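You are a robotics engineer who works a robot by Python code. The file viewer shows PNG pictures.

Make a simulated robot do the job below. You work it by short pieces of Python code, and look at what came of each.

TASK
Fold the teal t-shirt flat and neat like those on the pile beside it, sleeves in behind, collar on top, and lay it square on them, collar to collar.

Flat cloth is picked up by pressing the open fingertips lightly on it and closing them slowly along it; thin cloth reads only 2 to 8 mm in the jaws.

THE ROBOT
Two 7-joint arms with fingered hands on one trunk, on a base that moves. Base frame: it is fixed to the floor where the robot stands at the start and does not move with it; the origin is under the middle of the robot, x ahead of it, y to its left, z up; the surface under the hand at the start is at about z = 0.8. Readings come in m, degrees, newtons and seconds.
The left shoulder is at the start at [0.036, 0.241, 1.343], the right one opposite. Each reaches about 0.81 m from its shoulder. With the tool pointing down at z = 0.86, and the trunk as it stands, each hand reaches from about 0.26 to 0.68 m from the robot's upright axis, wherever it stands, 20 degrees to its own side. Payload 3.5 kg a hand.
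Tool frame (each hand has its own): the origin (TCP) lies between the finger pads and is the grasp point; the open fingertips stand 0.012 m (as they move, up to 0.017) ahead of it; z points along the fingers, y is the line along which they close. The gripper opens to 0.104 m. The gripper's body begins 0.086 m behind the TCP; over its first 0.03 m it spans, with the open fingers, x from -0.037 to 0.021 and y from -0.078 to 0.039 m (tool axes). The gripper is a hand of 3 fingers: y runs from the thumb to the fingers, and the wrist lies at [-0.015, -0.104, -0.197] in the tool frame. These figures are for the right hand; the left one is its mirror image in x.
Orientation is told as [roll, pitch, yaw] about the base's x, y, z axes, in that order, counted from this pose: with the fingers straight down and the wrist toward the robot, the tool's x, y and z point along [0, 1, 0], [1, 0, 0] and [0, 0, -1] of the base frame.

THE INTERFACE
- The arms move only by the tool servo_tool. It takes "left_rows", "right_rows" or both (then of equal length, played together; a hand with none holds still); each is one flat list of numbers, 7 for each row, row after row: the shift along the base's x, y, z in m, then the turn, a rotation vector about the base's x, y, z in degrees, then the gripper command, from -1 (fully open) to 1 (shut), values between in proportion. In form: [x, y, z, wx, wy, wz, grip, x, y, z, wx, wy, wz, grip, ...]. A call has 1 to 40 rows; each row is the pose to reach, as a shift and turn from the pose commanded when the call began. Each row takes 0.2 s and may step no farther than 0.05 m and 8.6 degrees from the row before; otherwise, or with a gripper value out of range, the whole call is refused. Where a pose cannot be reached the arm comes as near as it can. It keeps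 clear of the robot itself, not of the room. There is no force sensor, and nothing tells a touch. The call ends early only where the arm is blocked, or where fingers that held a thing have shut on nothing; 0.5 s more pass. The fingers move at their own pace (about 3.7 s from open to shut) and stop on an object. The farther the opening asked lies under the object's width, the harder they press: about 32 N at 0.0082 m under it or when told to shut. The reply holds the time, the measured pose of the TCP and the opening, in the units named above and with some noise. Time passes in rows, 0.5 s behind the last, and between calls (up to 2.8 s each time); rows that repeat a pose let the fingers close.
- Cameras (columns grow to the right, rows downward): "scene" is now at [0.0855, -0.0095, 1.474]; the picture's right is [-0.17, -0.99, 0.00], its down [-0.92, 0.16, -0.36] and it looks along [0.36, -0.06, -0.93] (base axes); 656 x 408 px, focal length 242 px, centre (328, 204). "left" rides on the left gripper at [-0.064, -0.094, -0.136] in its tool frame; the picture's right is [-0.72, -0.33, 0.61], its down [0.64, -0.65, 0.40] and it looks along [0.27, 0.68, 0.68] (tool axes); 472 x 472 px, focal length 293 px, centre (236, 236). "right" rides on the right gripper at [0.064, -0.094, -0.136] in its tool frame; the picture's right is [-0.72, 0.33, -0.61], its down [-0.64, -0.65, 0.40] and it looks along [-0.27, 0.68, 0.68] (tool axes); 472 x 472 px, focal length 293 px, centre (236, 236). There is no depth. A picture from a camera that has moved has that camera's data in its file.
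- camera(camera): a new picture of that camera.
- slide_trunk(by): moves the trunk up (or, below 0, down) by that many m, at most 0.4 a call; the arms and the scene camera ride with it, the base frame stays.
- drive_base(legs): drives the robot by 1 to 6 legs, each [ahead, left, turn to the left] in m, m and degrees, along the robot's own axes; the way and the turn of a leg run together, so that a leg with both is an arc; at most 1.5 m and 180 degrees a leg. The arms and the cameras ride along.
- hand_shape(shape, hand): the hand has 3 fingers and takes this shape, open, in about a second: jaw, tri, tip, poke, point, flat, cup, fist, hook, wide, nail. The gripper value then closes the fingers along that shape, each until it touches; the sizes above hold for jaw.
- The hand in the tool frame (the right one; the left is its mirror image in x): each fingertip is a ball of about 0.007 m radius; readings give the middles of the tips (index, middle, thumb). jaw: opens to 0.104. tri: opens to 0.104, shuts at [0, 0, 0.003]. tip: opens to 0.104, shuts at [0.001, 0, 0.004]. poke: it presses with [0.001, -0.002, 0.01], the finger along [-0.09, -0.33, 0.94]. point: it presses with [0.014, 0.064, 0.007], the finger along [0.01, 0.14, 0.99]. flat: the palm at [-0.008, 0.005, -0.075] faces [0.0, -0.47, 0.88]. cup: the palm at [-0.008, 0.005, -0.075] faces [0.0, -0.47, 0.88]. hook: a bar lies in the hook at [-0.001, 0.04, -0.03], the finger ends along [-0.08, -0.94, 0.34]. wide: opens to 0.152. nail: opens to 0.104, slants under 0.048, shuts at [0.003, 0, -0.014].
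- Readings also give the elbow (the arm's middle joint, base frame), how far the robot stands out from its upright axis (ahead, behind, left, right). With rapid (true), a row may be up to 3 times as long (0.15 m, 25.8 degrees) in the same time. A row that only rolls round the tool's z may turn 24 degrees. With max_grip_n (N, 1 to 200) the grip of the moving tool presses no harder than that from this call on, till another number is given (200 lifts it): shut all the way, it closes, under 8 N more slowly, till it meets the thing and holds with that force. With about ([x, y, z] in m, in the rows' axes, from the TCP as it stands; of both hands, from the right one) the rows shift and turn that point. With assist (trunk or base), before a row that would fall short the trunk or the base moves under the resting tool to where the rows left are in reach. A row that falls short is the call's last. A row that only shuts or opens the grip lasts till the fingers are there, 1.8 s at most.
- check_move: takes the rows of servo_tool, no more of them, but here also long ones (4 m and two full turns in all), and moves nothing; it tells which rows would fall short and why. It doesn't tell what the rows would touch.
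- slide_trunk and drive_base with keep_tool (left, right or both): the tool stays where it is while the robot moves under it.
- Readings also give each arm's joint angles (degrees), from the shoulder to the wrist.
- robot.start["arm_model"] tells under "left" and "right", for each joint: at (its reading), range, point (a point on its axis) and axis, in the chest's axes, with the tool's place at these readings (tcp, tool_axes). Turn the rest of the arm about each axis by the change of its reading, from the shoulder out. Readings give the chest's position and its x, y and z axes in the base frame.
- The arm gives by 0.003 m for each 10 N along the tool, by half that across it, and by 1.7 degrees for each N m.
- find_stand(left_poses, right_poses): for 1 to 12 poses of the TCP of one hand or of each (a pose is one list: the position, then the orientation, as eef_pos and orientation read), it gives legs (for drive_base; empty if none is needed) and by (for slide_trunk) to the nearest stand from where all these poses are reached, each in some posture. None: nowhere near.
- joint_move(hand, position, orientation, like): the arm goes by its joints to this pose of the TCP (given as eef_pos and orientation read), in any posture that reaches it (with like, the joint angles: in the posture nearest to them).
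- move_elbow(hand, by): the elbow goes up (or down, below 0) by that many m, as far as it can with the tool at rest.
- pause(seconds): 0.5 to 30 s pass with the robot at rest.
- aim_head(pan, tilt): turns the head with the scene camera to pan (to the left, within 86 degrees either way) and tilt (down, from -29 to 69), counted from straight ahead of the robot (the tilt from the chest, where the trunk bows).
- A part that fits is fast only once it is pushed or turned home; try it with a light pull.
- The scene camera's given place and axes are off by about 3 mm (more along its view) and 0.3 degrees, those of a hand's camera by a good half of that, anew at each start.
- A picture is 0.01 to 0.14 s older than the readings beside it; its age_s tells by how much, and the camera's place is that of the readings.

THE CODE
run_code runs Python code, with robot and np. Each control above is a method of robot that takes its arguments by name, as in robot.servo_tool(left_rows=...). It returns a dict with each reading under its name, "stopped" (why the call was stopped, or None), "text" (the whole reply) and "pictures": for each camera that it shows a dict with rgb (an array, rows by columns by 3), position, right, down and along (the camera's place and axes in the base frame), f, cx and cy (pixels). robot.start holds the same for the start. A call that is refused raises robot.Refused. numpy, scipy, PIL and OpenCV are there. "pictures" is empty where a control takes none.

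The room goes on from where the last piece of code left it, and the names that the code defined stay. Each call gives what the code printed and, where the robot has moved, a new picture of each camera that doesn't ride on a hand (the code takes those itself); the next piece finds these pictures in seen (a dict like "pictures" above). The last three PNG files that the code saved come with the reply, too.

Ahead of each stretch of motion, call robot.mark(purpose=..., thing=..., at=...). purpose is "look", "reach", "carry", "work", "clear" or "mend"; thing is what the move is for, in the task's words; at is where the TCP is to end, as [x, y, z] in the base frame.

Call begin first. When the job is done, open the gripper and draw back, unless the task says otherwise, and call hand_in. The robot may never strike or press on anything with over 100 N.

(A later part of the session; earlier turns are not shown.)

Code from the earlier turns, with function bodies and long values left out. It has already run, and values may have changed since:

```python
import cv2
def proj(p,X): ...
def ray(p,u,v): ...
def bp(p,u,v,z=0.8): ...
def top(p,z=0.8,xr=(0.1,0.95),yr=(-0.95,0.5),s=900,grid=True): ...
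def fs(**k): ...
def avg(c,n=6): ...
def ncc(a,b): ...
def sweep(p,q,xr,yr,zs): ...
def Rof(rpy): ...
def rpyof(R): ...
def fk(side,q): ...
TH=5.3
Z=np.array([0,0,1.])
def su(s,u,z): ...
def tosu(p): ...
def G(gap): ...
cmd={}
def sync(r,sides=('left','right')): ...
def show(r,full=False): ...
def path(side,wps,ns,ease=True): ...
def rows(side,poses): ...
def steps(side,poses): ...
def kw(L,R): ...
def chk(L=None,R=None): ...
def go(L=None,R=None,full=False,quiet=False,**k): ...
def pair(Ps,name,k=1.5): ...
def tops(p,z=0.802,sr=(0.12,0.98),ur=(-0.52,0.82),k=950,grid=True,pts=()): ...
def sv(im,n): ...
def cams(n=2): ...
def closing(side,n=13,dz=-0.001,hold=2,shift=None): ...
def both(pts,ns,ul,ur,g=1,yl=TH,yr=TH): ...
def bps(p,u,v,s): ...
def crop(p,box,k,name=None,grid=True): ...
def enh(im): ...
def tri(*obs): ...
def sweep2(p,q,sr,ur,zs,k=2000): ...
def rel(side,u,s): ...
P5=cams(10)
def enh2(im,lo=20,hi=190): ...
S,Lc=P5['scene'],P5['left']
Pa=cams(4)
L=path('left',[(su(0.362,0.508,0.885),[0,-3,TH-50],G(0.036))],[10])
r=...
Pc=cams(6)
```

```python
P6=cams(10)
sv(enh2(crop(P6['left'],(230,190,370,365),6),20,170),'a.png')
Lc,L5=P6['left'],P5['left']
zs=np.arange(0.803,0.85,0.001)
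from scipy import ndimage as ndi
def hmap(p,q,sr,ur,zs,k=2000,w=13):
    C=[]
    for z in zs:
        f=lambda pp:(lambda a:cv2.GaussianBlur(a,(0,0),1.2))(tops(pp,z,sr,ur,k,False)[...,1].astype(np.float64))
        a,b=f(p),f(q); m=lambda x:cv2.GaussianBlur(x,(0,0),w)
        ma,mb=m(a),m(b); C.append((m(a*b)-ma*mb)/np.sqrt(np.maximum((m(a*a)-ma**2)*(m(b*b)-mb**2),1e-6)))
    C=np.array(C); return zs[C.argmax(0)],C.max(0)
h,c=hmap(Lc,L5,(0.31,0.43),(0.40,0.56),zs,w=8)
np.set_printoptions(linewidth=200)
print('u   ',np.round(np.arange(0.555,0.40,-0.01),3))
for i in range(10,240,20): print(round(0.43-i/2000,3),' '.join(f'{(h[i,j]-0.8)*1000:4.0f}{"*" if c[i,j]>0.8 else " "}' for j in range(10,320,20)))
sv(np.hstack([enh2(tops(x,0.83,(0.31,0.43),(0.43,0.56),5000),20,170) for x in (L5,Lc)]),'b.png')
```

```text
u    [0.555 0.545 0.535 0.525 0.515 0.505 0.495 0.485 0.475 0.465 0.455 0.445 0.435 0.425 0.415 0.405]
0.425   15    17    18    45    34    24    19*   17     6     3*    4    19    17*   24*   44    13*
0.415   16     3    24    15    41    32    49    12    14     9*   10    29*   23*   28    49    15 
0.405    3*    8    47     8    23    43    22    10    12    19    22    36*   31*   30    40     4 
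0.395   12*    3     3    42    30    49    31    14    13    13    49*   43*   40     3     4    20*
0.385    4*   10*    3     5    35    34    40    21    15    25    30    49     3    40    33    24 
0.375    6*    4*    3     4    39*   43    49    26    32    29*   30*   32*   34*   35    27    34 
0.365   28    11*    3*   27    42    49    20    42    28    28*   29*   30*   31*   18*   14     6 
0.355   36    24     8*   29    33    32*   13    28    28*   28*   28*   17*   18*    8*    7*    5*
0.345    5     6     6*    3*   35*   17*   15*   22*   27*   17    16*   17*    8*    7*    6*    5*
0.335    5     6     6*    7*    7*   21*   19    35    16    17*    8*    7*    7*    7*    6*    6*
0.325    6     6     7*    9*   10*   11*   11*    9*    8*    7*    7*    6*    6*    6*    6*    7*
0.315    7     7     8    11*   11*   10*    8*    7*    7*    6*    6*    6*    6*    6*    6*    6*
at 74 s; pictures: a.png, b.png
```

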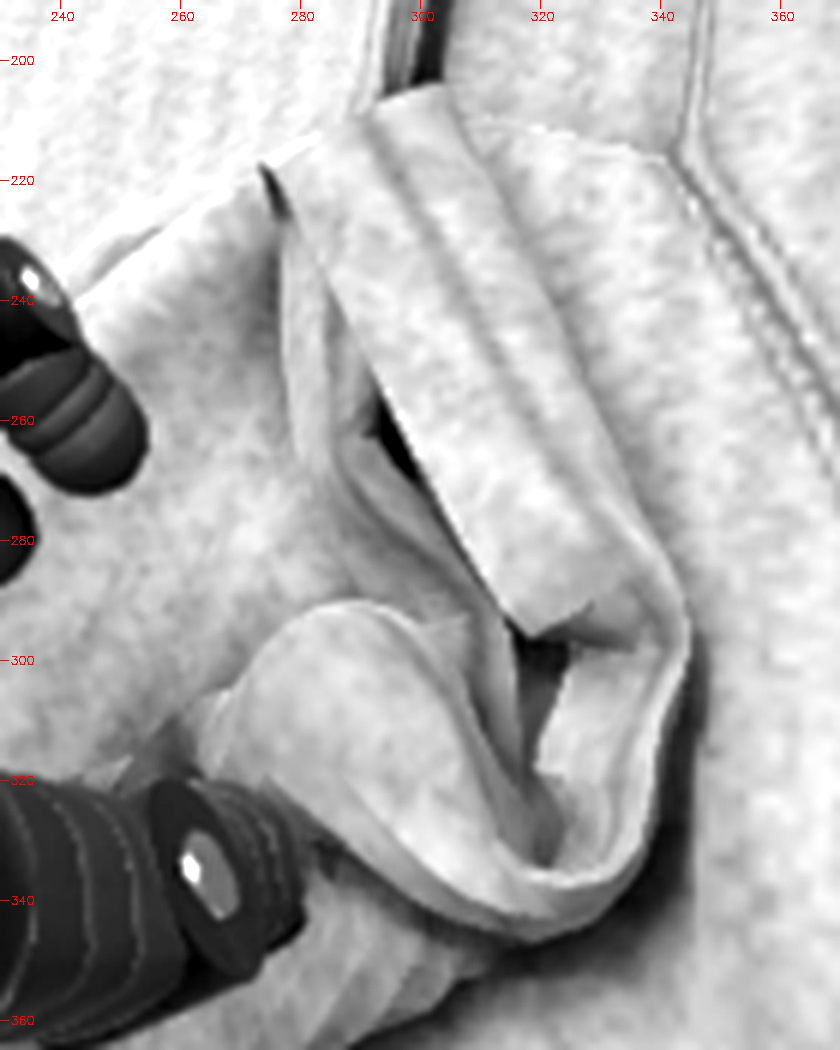

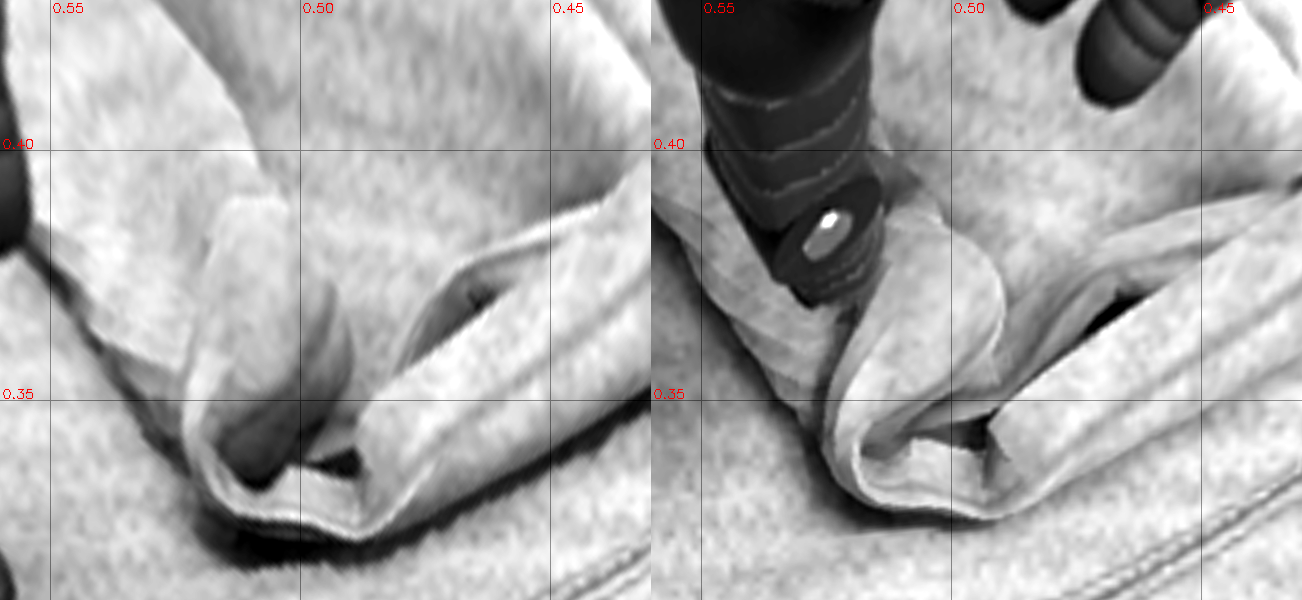

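```python
o=[0,0,TH-50]
L=path('left',[(su(0.364,0.511,0.85),o,G(0.044)),(su(0.364,0.511,0.830),o,G(0.044))],[3,2])
if chk(L):
    r=go(L); Pa=cams(2)
    r=go(closing('left',9,-0.001,1),None,True); Pc=cams(2)
    sv(np.hstack([crop(Pa['left'],(150,150,400,400),3),crop(Pc['left'],(150,150,400,400),3)]),'a.png')
```

```text
left 5 steps (np.float64(0.0146), np.float64(1.44))
every row is in reach
t 75.9 stopped None
left [0.3542 0.1185 0.8296] su [0.3636 0.511  0.8296] [-0.2, -0.2, -44.7] gap 0.043 err [-0.4 -0.  -0.4] elbow su [0.109 0.687 1.203] q [27.6, 65.5, -67.5, 91.1, 96.0, -21.8, -49.1]
right [ 0.4292 -0.5101  0.9055] su [ 0.3802 -0.1218  0.9055] [0.0, -9.8, 5.4] gap 0.0286 err [0.1 0.1 0.3] elbow su [-0.033 -0.17   1.061] q [-17.6, 21.5, 2.9, 121.1, 13.6, -53.5, 10.7]
t 78.9 stopped None
left [0.3541 0.1185 0.8287] su [0.3635 0.511  0.8287] [-0.2, -0.2, -44.7] gap 0.006 err [-0.5 -0.  -0.3] elbow su [0.109 0.687 1.202] q [27.5, 65.3, -67.5, 90.9, 96.1, -21.7, -49.2]
   tips [[-0.0061, 0.0088, 0.0032], [0.0106, 0.0074, 0.0018], [0.0003, -0.0023, 0.0]]
right [ 0.4292 -0.5101  0.9055] su [ 0.3802 -0.1218  0.9055] [0.0, -9.8, 5.4] gap 0.0286 err [0.1 0.1 0.3] elbow su [-0.033 -0.17   1.061] q [-17.6, 21.5, 2.9, 121.1, 13.6, -53.5, 10.7]
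   tips [[0.0061, 0.022, 0.0038], [-0.0113, 0.0226, 0.0047], [0.0005, -0.0232, 0.0036]]
chest [0.0389, -0.2401, 1.335] [0.0474, 0.0045, 0.9989] base [0.0215, -0.2419, 5.4] trunk [-0.429, 0.325] out [0.43, 0.24, 0.57, 0.42]
at 79 s; pictures: scene, a.png
```

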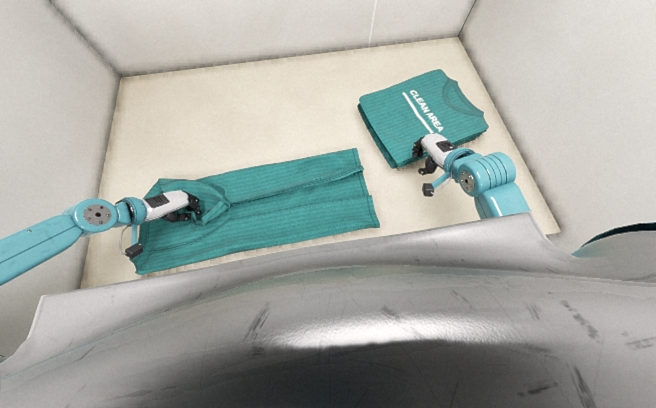

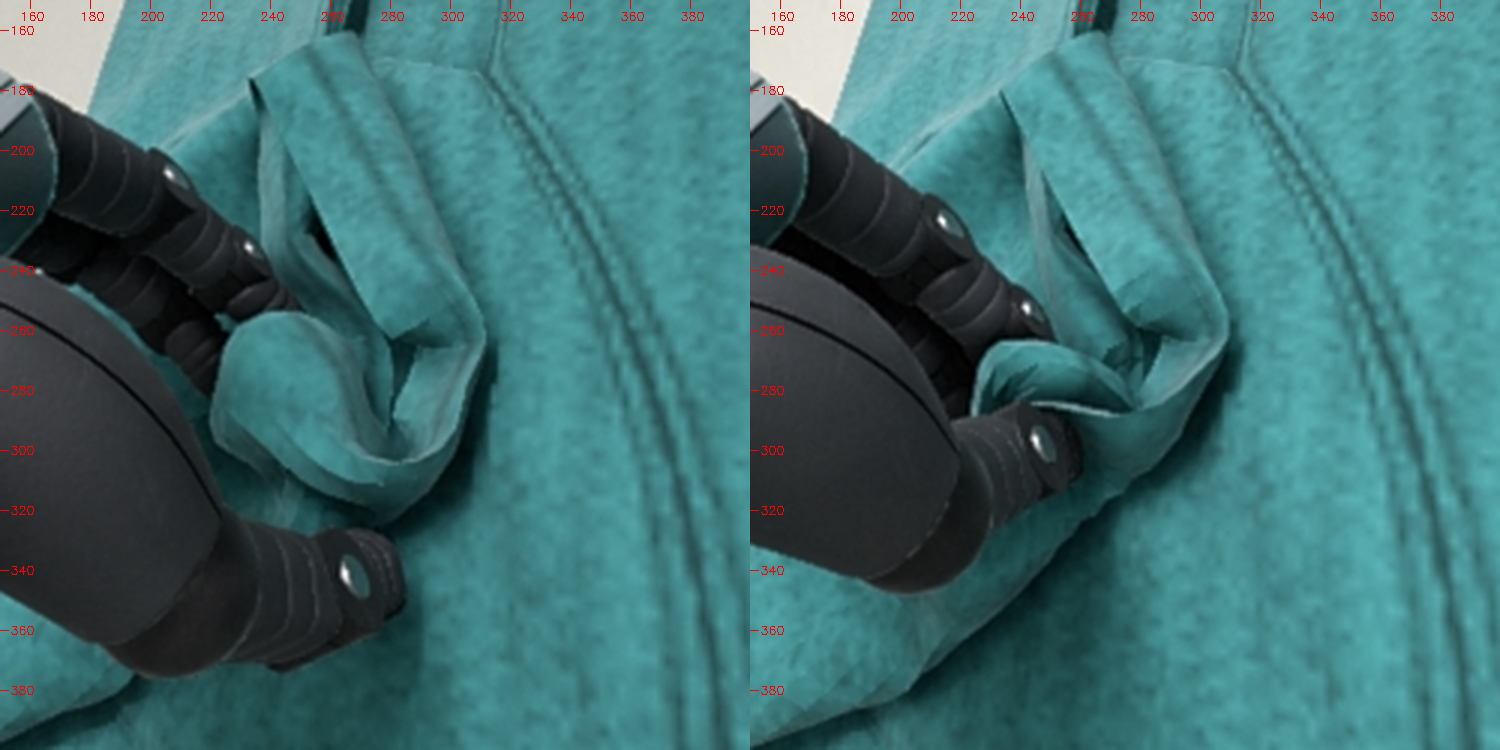

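```python
L=path('left',[(su(0.352,0.52,0.862),[0,-6,TH-44],1),(su(0.31,0.54,0.862),[0,-18,TH-25],1)],[3,5])
if chk(L): r=go(L,None,True)
Pc=cams(4); sv(crop(Pc['left'],(0,0,472,472),2),'a.png'); sv(tops(Pc['scene'],0.815,(0.18,0.6),(0.2,0.8),2200),'b.png')
```

```text
left 8 steps (np.float64(0.0169), np.float64(5.86))
every row is in reach
t 81.1 stopped None
left [0.2985 0.1423 0.8622] su [0.3104 0.5398 0.8622] [-0.3, -17.9, -19.9] gap 0.0031 err [ 0.4 -0.1  0.2] elbow su [-0.039  0.68   1.192] q [-35.3, 59.1, -7.5, 105.4, 125.2, -3.9, -81.9]
   tips [[-0.0063, 0.0092, 0.0037], [0.0106, 0.0074, 0.0018], [0.0003, -0.0023, 0.0]]
right [ 0.4293 -0.5101  0.9054] su [ 0.3803 -0.1219  0.9054] [0.0, -9.8, 5.4] gap 0.0286 err [0.2 0.1 0.2] elbow su [-0.033 -0.17   1.061] q [-17.6, 21.5, 2.9, 121.1, 13.6, -53.5, 10.7]
   tips [[0.0061, 0.022, 0.0038], [-0.0113, 0.0226, 0.0047], [0.0005, -0.0232, 0.0036]]
chest [0.039, -0.2401, 1.335] [0.0475, 0.0045, 0.9989] base [0.0215, -0.2419, 5.4] trunk [-0.429, 0.325] out [0.43, 0.24, 0.57, 0.42]
at 82 s; pictures: scene, a.png, b.png
```

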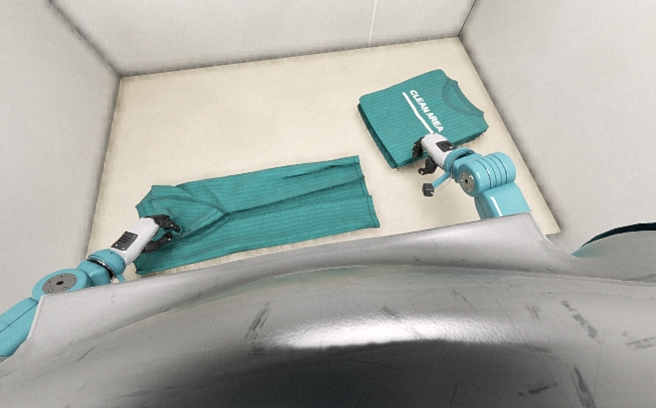

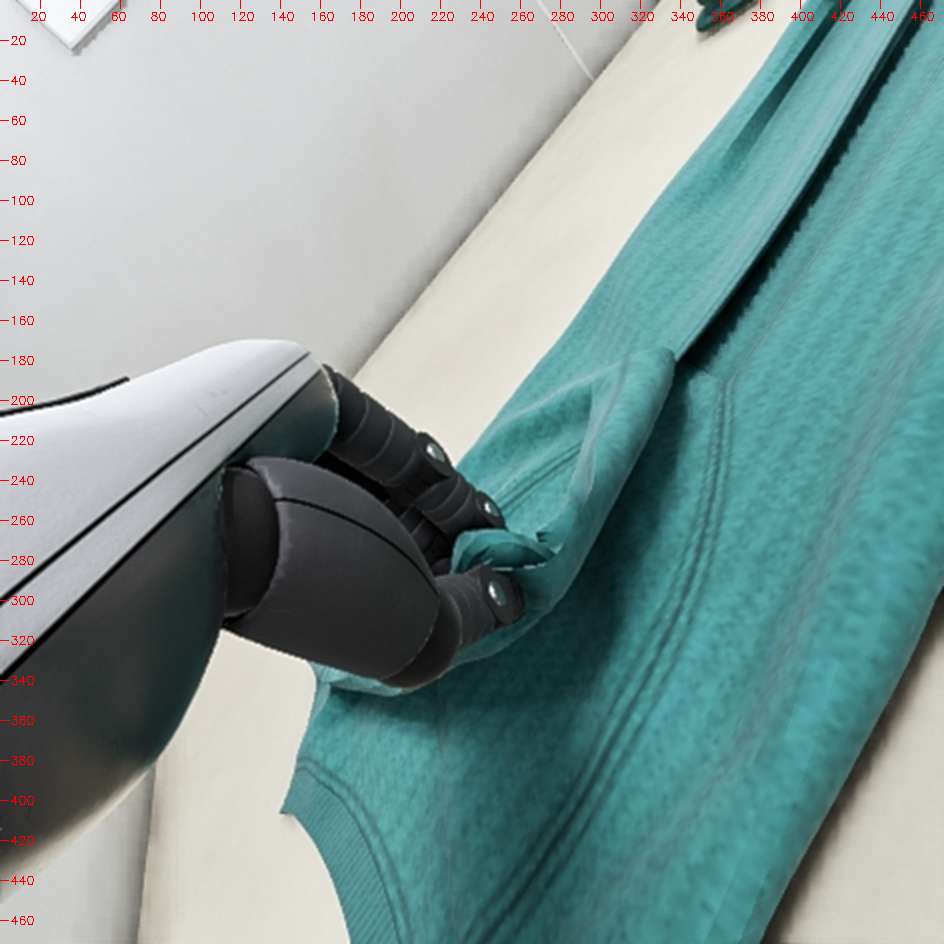

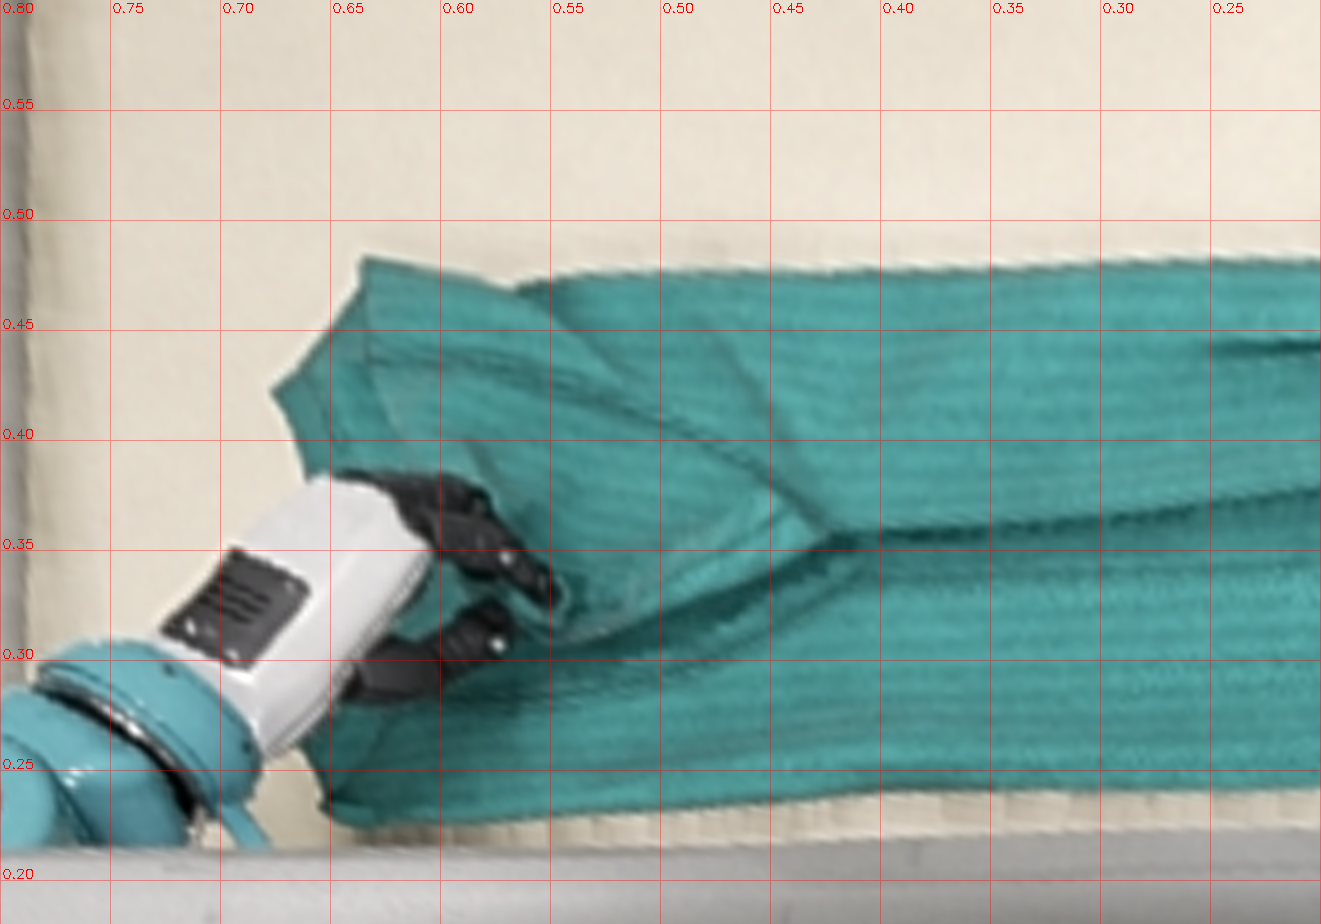

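```python
P7=cams(10)
sv(tops(P7['scene'],0.812,(0.18,0.6),(-0.1,0.8),1500),'a.png')
sv(enh2(crop(P7['scene'],(120,140,390,285),5),50,180),'b.png')
sv(enh2(crop(P7['left'],(130,0,472,420),3),10,190),'c.png')
```

```text
at 82 s; pictures: a.png, b.png, c.png
```

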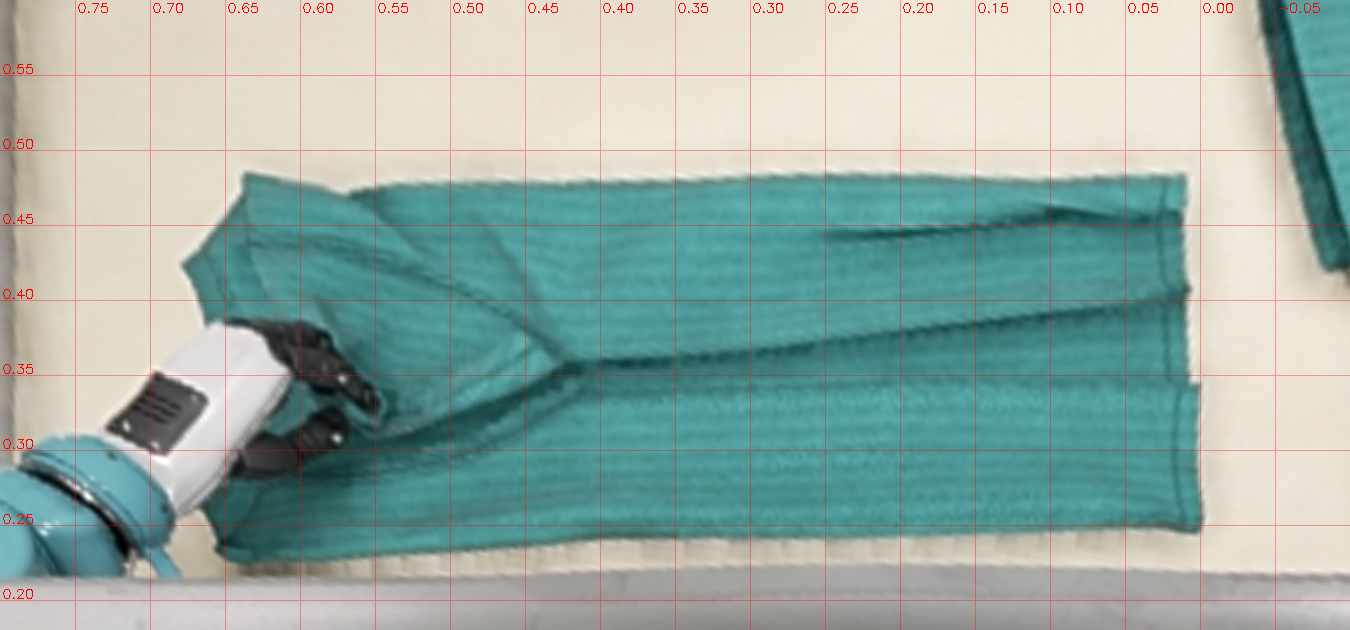

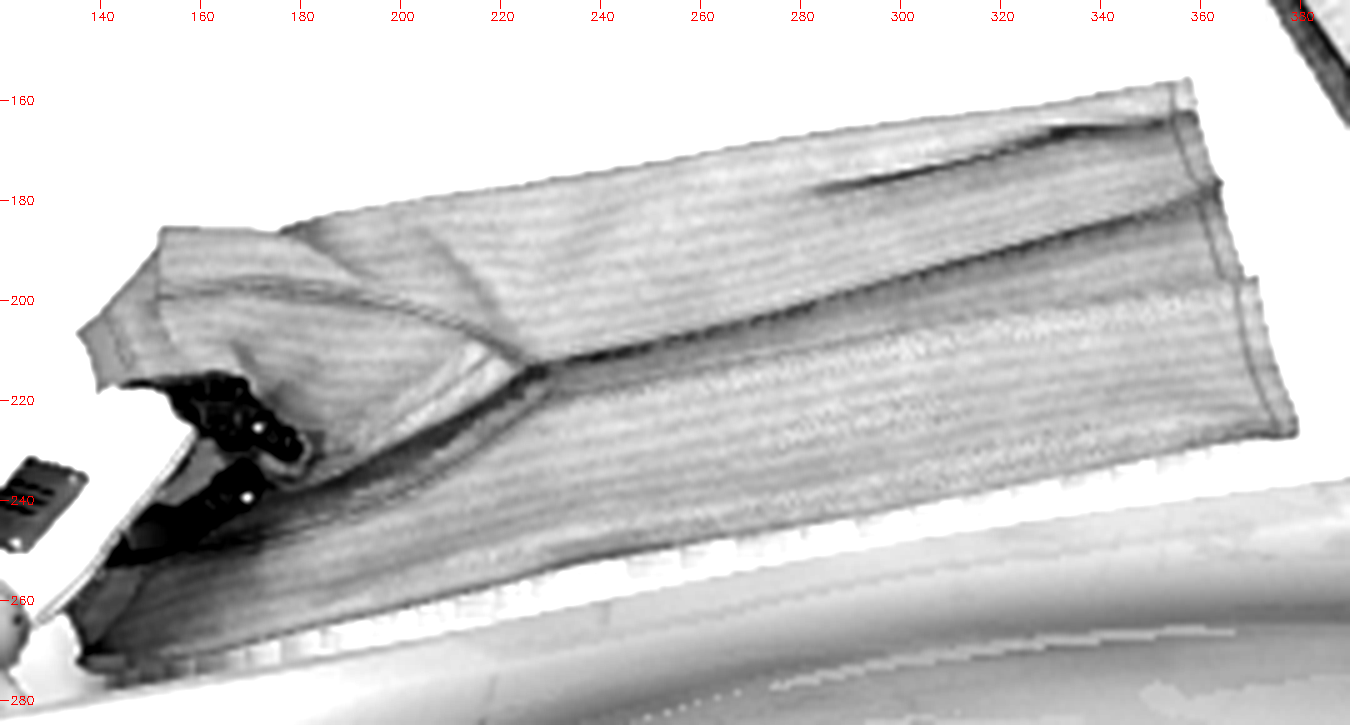

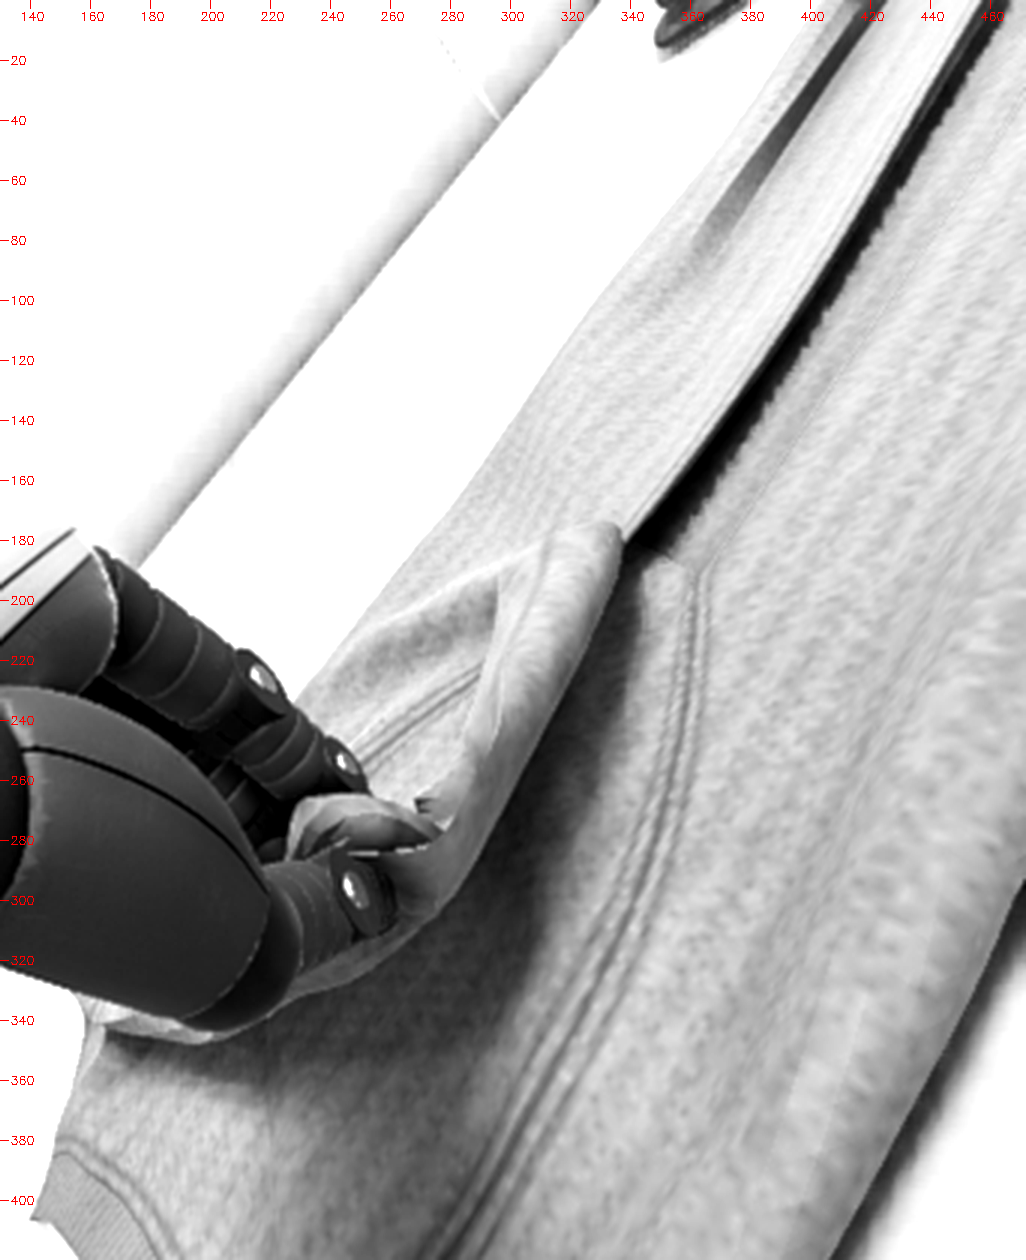

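```python
L=path('left',[(su(0.322,0.529,0.853),[0,-22,TH-22],1),(su(0.321,0.527,0.829),[0,-28,TH-20],1)],[3,3])
if chk(L): r=go(L,None)
Pc=cams(5); sv(enh2(crop(Pc['left'],(130,0,472,420),3),10,190),'b.png'); sv(tops(Pc['scene'],0.812,(0.18,0.6),(-0.1,0.8),1500),'a.png')
```

```text
left 6 steps (np.float64(0.0106), np.float64(2.65))
every row is in reach
t 83.2 stopped None
left [0.3098 0.131  0.8284] su [0.3206 0.5275 0.8284] [-0.3, -27.8, -14.8] gap 0.0016 err [-0.5  0.5 -0.6] elbow su [-0.082  0.582  1.104] q [-30.9, 31.3, 4.7, 94.4, 123.8, -20.1, -101.1]
right [ 0.4291 -0.5101  0.9053] su [ 0.3801 -0.1218  0.9053] [0.0, -9.8, 5.4] gap 0.0286 err [0.  0.1 0.1] elbow su [-0.033 -0.17   1.061] q [-17.6, 21.5, 2.9, 121.3, 13.7, -53.6, 10.7]
at 84 s; pictures: scene, b.png, a.png
```

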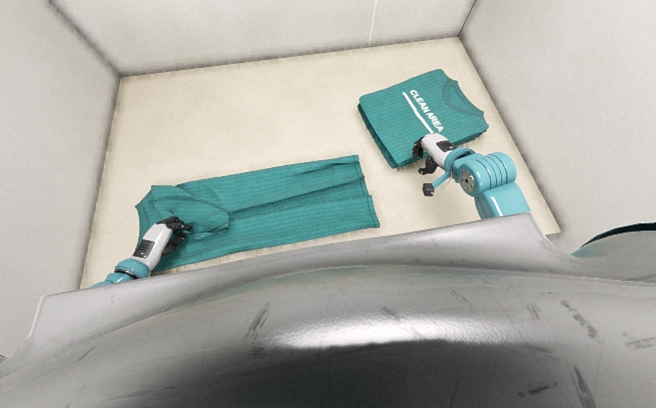

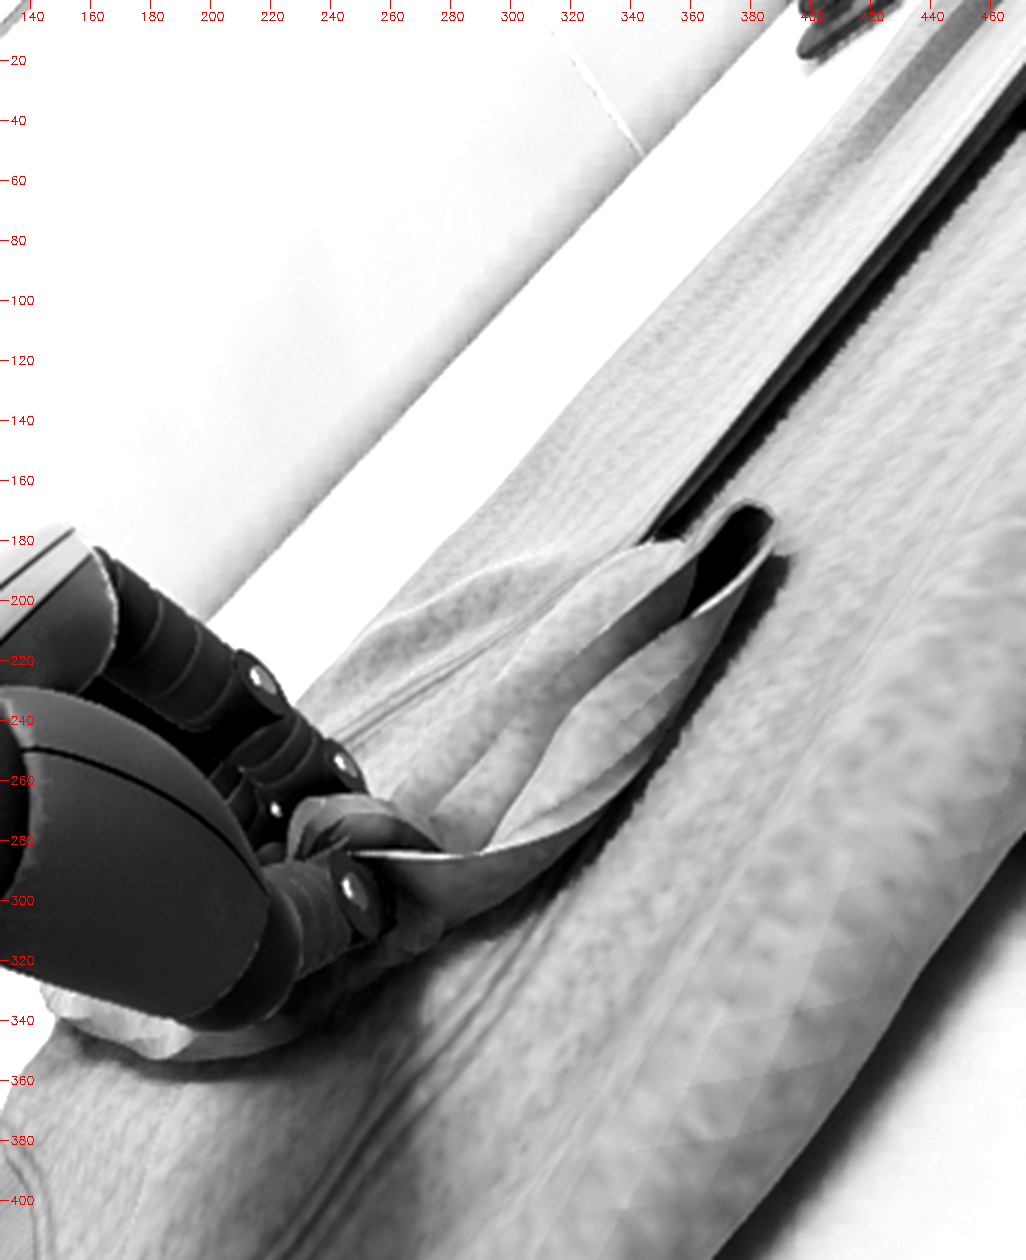

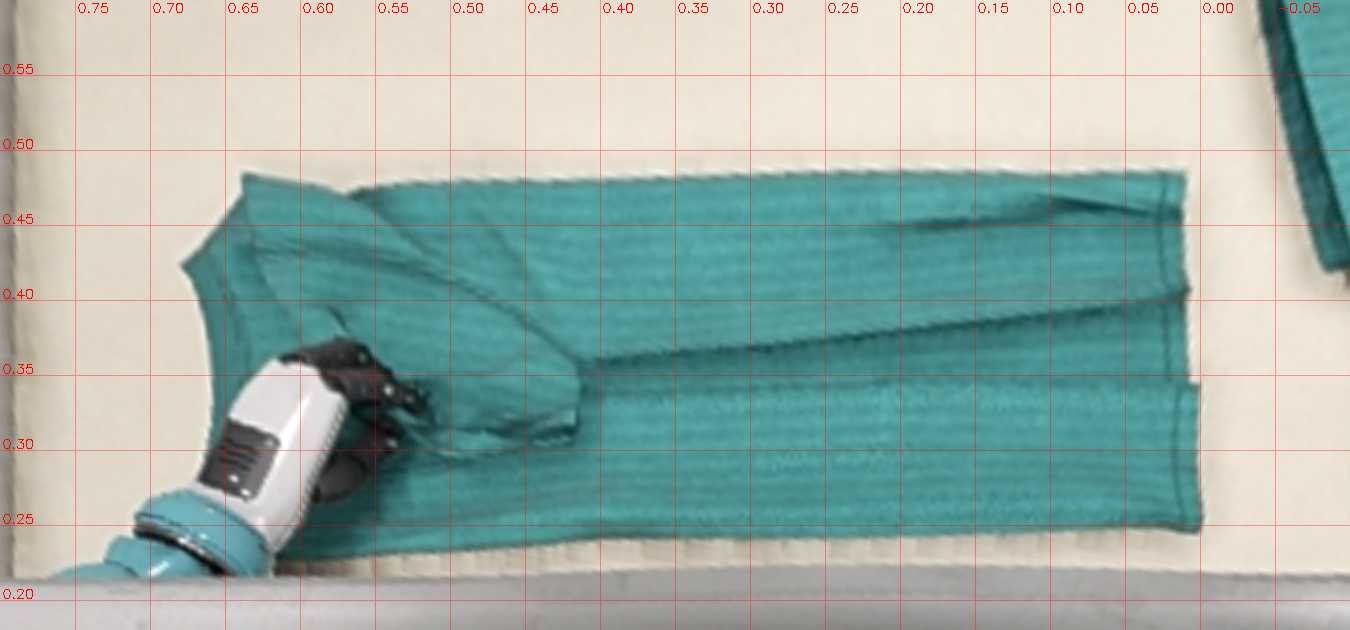

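```python
robot.mark(purpose='clear',thing='teal t-shirt',at=[float(x) for x in su(0.40,0.47,0.90)])
p0,Rr,_=cmd['left']
r=go([(p0+Z*0.001,Rr,G(0.024))]*4,quiet=True)
L=path('left',[(su(0.298,0.536,0.829),[0,-14,TH-20],G(0.024)),(su(0.278,0.543,0.838),[0,-8,TH-18],G(0.024)),(su(0.285,0.53,0.885),[0,-5,TH-14],G(0.03)),(su(0.38,0.47,0.915),[0,-2,TH-5],G(0.036))],[3,2,2,4])
if chk(L): r=go(L,None)
P8=cams(8); sv(enh2(crop(P8['left'],(130,0,472,472),2),10,190),'b.png'); sv(tops(P8['scene'],0.812,(0.18,0.6),(-0.1,0.8),1500),'a.png')
```

```text
left 11 steps (np.float64(0.0392), np.float64(5.94))
left hand would fall short: row 9, 10, 11 (row 9: joint 3, 5 at its end (1 is at the shoulder); short by 0.011 m and 1.0 degrees; another posture of the arm reaches the last pose; with assist the robot looks for a place from which the rows are in reach)
at 85 s; pictures: scene, b.png, a.png
```

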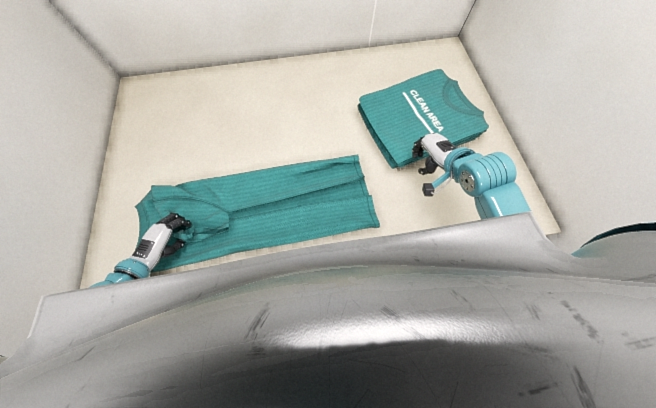

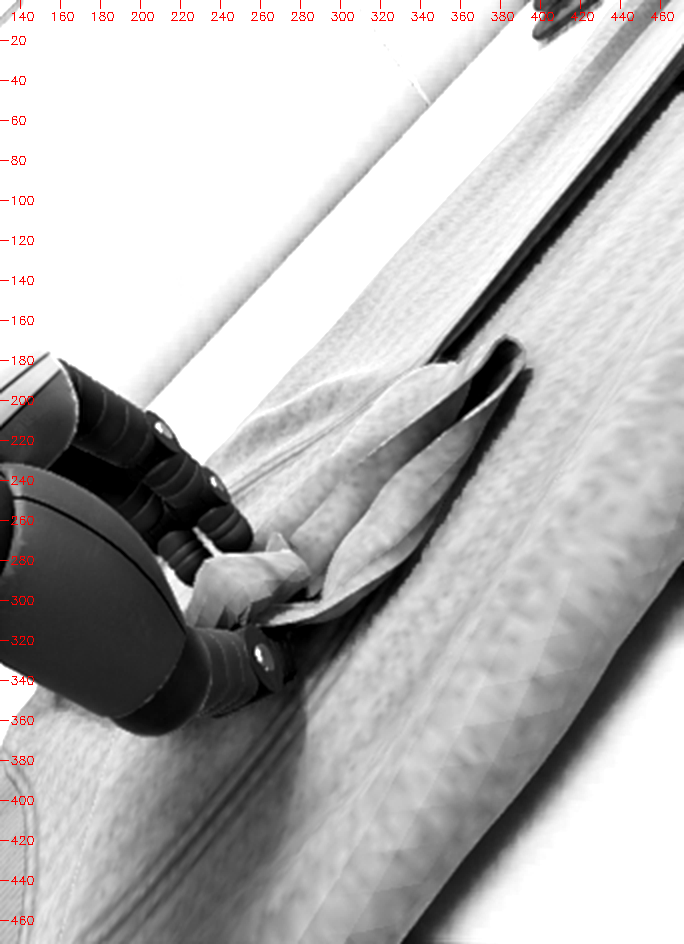

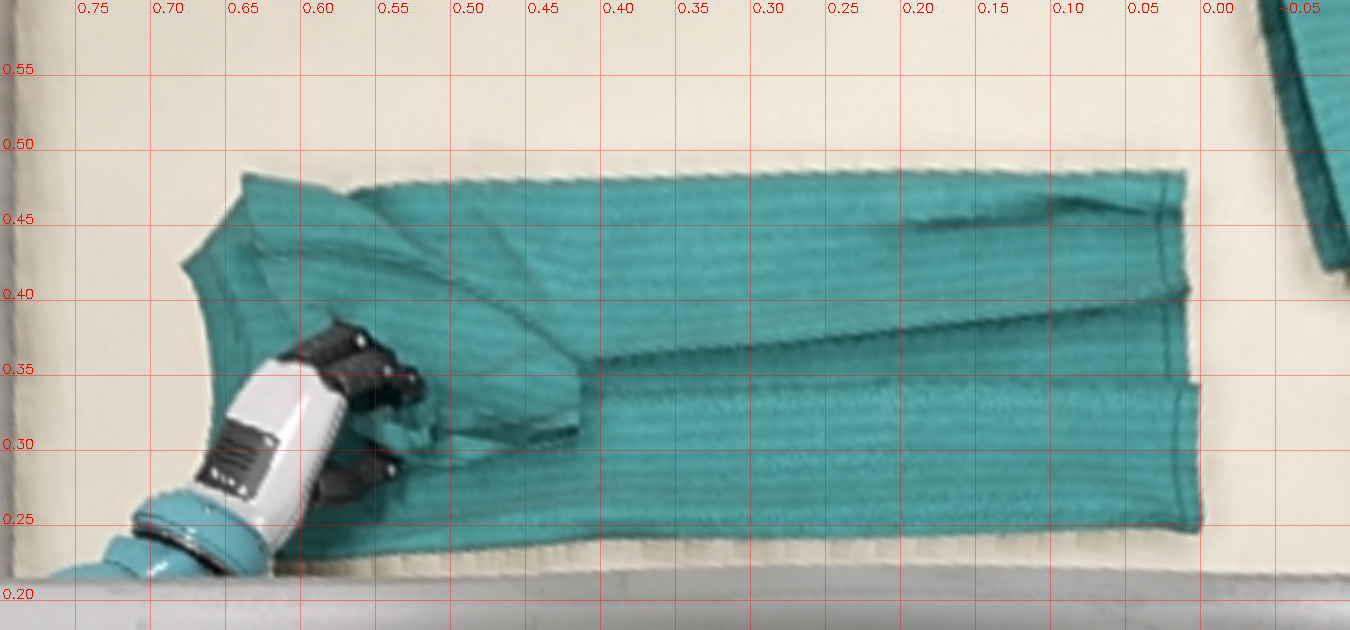

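```python
L=path('left',[(su(0.298,0.535,0.829),[0,-18,TH-20],G(0.024)),(su(0.282,0.540,0.845),[0,-15,TH-22],G(0.026)),(su(0.30,0.535,0.91),[0,-12,TH-24],G(0.036))],[3,2,3])
if chk(L):
    r=go(L,None)
    r=robot.joint_move(hand='left',position=[float(x) for x in su(0.44,0.44,0.92)],orientation=[0,-3,TH],like=[5,10,-5,105,8,-65,5]); sync(r,['left']); show(r)
P8=cams(8); sv(crop(P8['left'],(0,0,472,472),2),'b.png'); sv(tops(P8['scene'],0.812,(0.18,0.6),(-0.1,0.8),1500),'a.png')
```

```text
left 8 steps (np.float64(0.0301), np.float64(4.37))
every row is in reach
t 86.9 stopped None
left [0.288  0.1365 0.9099] su [0.2994 0.535  0.9099] [-0.3, -12.2, -18.5] gap 0.0352 err [-0.6 -0.  -0.1] elbow su [0.022 0.722 1.286] q [-47.4, 82.7, -6.6, 119.5, 135.3, 14.6, -73.4]
right [ 0.4291 -0.5101  0.9055] su [ 0.3801 -0.1218  0.9055] [0.0, -9.8, 5.4] gap 0.0286 err [0.  0.1 0.3] elbow su [-0.033 -0.17   1.062] q [-17.6, 21.5, 2.9, 121.1, 13.6, -53.5, 10.7]
t 90.1 stopped None
left [0.4371 0.0541 0.92  ] su [0.4402 0.4392 0.92  ] [-0.2, -2.9, 5.3] gap 0.0352 err [0. 0. 0.] elbow su [0.06  0.508 1.043] q [1.7, 16.7, -6.4, 113.6, 9.0, -70.7, 12.9]
right [ 0.4291 -0.51    0.9055] su [ 0.3802 -0.1217  0.9055] [0.0, -9.8, 5.4] gap 0.0286 err [0.  0.2 0.3] elbow su [-0.033 -0.17   1.061] q [-17.6, 21.5, 2.9, 121.2, 13.6, -53.6, 10.7]
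at 90 s; pictures: scene, b.png, a.png
```

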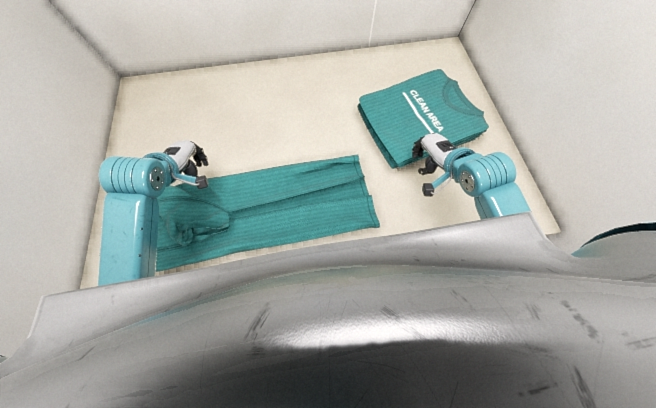

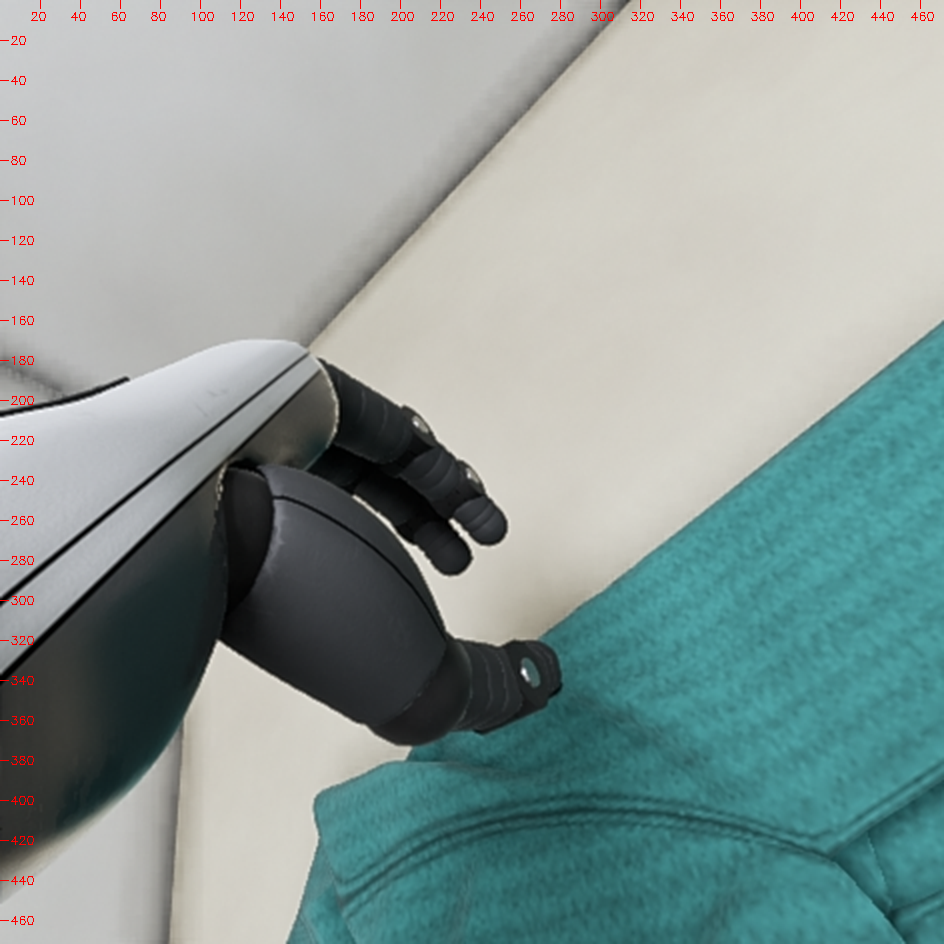

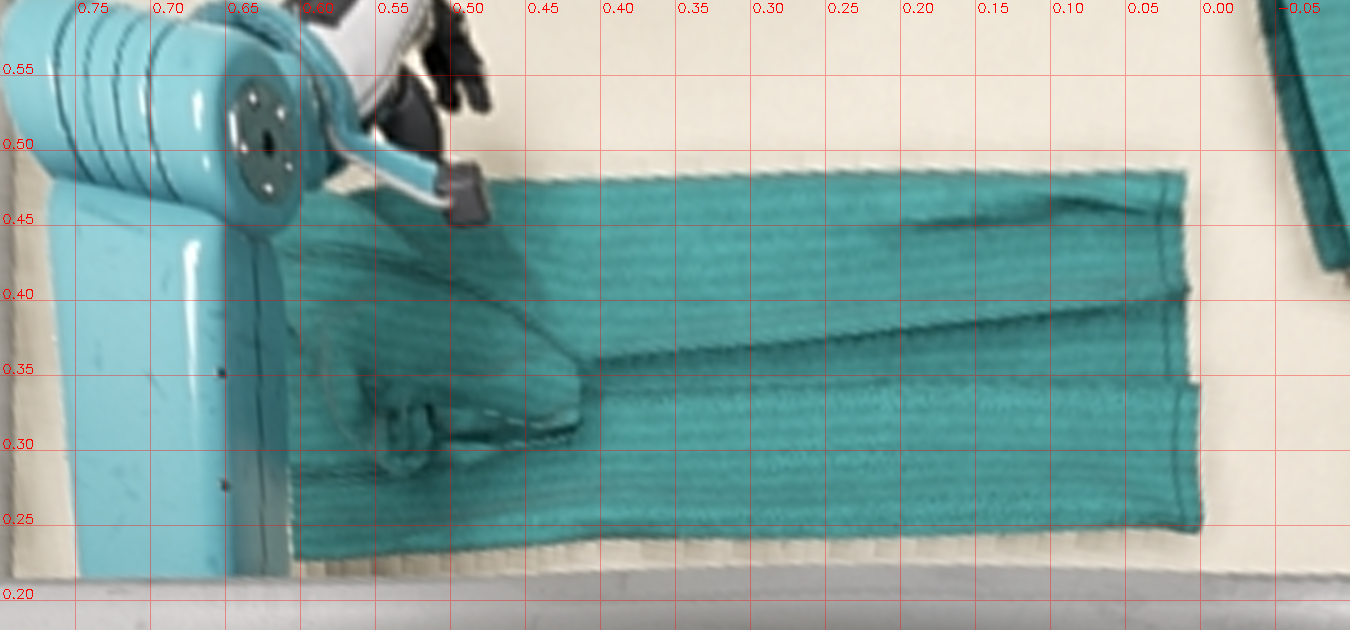

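```python
def teal(p):
    a=p['rgb'].astype(float); return (a[...,1]-a[...,0])>0.25*a[...,1]
def sil(p,u,z=0.812,s0=0.56,s1=0.40):
    ss=np.arange(s0,s1,-0.0005); X=np.array([su(s,u,z) for s in ss]); uv,zz=proj(p,X)
    m=ndi.map_coordinates(teal(p).astype(float),[uv[:,1]-0.5,uv[:,0]-0.5],order=1,cval=-1)
    i=np.argmax(m>0.5)
    return ss[i] if m[i]>0.5 and i>0 and m[i-1]>=0 else None
for u in (0.45,0.42,0.35,0.3,0.2,0.1,0.04):
    o=[]
    for p in (Pc['left'],P8['left'],P8['scene']):
        c=tosu(p['position']); s=sil(p,u,s0=0.64); o.append((s,None if s is None else (s-c[0])/(c[2]-0.812)))
    a,b=o[0],o[2]
    h=None if a[0] is None else (a[0]-b[0])/(a[1]-b[1])
    print(u,[(None if s is None else round(s,3),None if k is None else round(k,2)) for s,k in o],'corner z',None if h is None else (round(0.812+h,3),round(b[0]-b[1]*h,3)))
```

```text
0.45 [(np.float64(0.497), np.float64(3.61)), (np.float64(0.483), np.float64(0.6)), (np.float64(0.478), np.float64(0.6))] corner z (np.float64(0.818), np.float64(0.474))
0.42 [(np.float64(0.502), np.float64(3.67)), (np.float64(0.483), np.float64(0.6)), (np.float64(0.479), np.float64(0.6))] corner z (np.float64(0.819), np.float64(0.474))
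0.35 [(np.float64(0.502), np.float64(3.66)), (np.float64(0.485), np.float64(0.61)), (np.float64(0.481), np.float64(0.6))] corner z (np.float64(0.819), np.float64(0.477))
0.3 [(np.float64(0.506), np.float64(3.71)), (np.float64(0.486), np.float64(0.61)), (np.float64(0.483), np.float64(0.61))] corner z (np.float64(0.819), np.float64(0.479))
0.2 [(np.float64(0.501), np.float64(3.65)), (None, None), (np.float64(0.484), np.float64(0.61))] corner z (np.float64(0.817), np.float64(0.481))
0.1 [(np.float64(0.518), np.float64(3.84)), (None, None), (np.float64(0.482), np.float64(0.61))] corner z (np.float64(0.823), np.float64(0.475))
0.04 [(None, None), (None, None), (np.float64(0.483), np.float64(0.61))] corner z None
at 90 s; pictures: none, as the robot has not moved
```

```python
robot.mark(purpose='mend',thing='teal t-shirt',at=[float(x) for x in su(0.505,0.04,0.82)])
o=[0,0,TH]
L=path('left',[(su(0.465,0.425,0.885),o,G(0.032)),(su(0.470,0.42,0.852),o,G(0.032))],[4,3])
R=path('right',[(su(0.44,-0.01,0.895),[0,-4,TH],G(0.032)),(su(0.476,0.04,0.852),o,G(0.032))],[4,3])
if chk(L,R): r=go(L,R)
P9=cams(6); pair(P9,'a.png')
sv(np.hstack([enh2(tops(P9['left'],0.815,(0.38,0.54),(0.30,0.55),2800),20,190),enh2(tops(P9['right'],0.815,(0.38,0.54),(-0.03,0.2),2800),20,190)]),'b.png')
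```

```text
left 7 steps (np.float64(0.0149), np.float64(1.0))
right 7 steps (np.float64(0.0422), np.float64(1.91))
every row is in reach
t 91.9 stopped None
left [0.4685 0.0383 0.8523] su [0.47   0.4206 0.8523] [0.3, -0.2, 5.2] gap 0.033 err [-0.   0.6  0.3] elbow su [0.09  0.484 1.042] q [7.6, 12.4, -10.5, 94.9, 5.2, -60.9, 12.8]
right [ 0.5095 -0.3392  0.8521] su [0.476  0.0409 0.8521] [-0.1, -0.1, 5.2] gap 0.0304 err [-0.1  0.9  0.1] elbow su [ 0.125 -0.107  1.048] q [15.1, 12.2, -30.3, 91.2, -3.0, -64.1, 33.7]
at 92 s; pictures: scene, a.png, b.png
```

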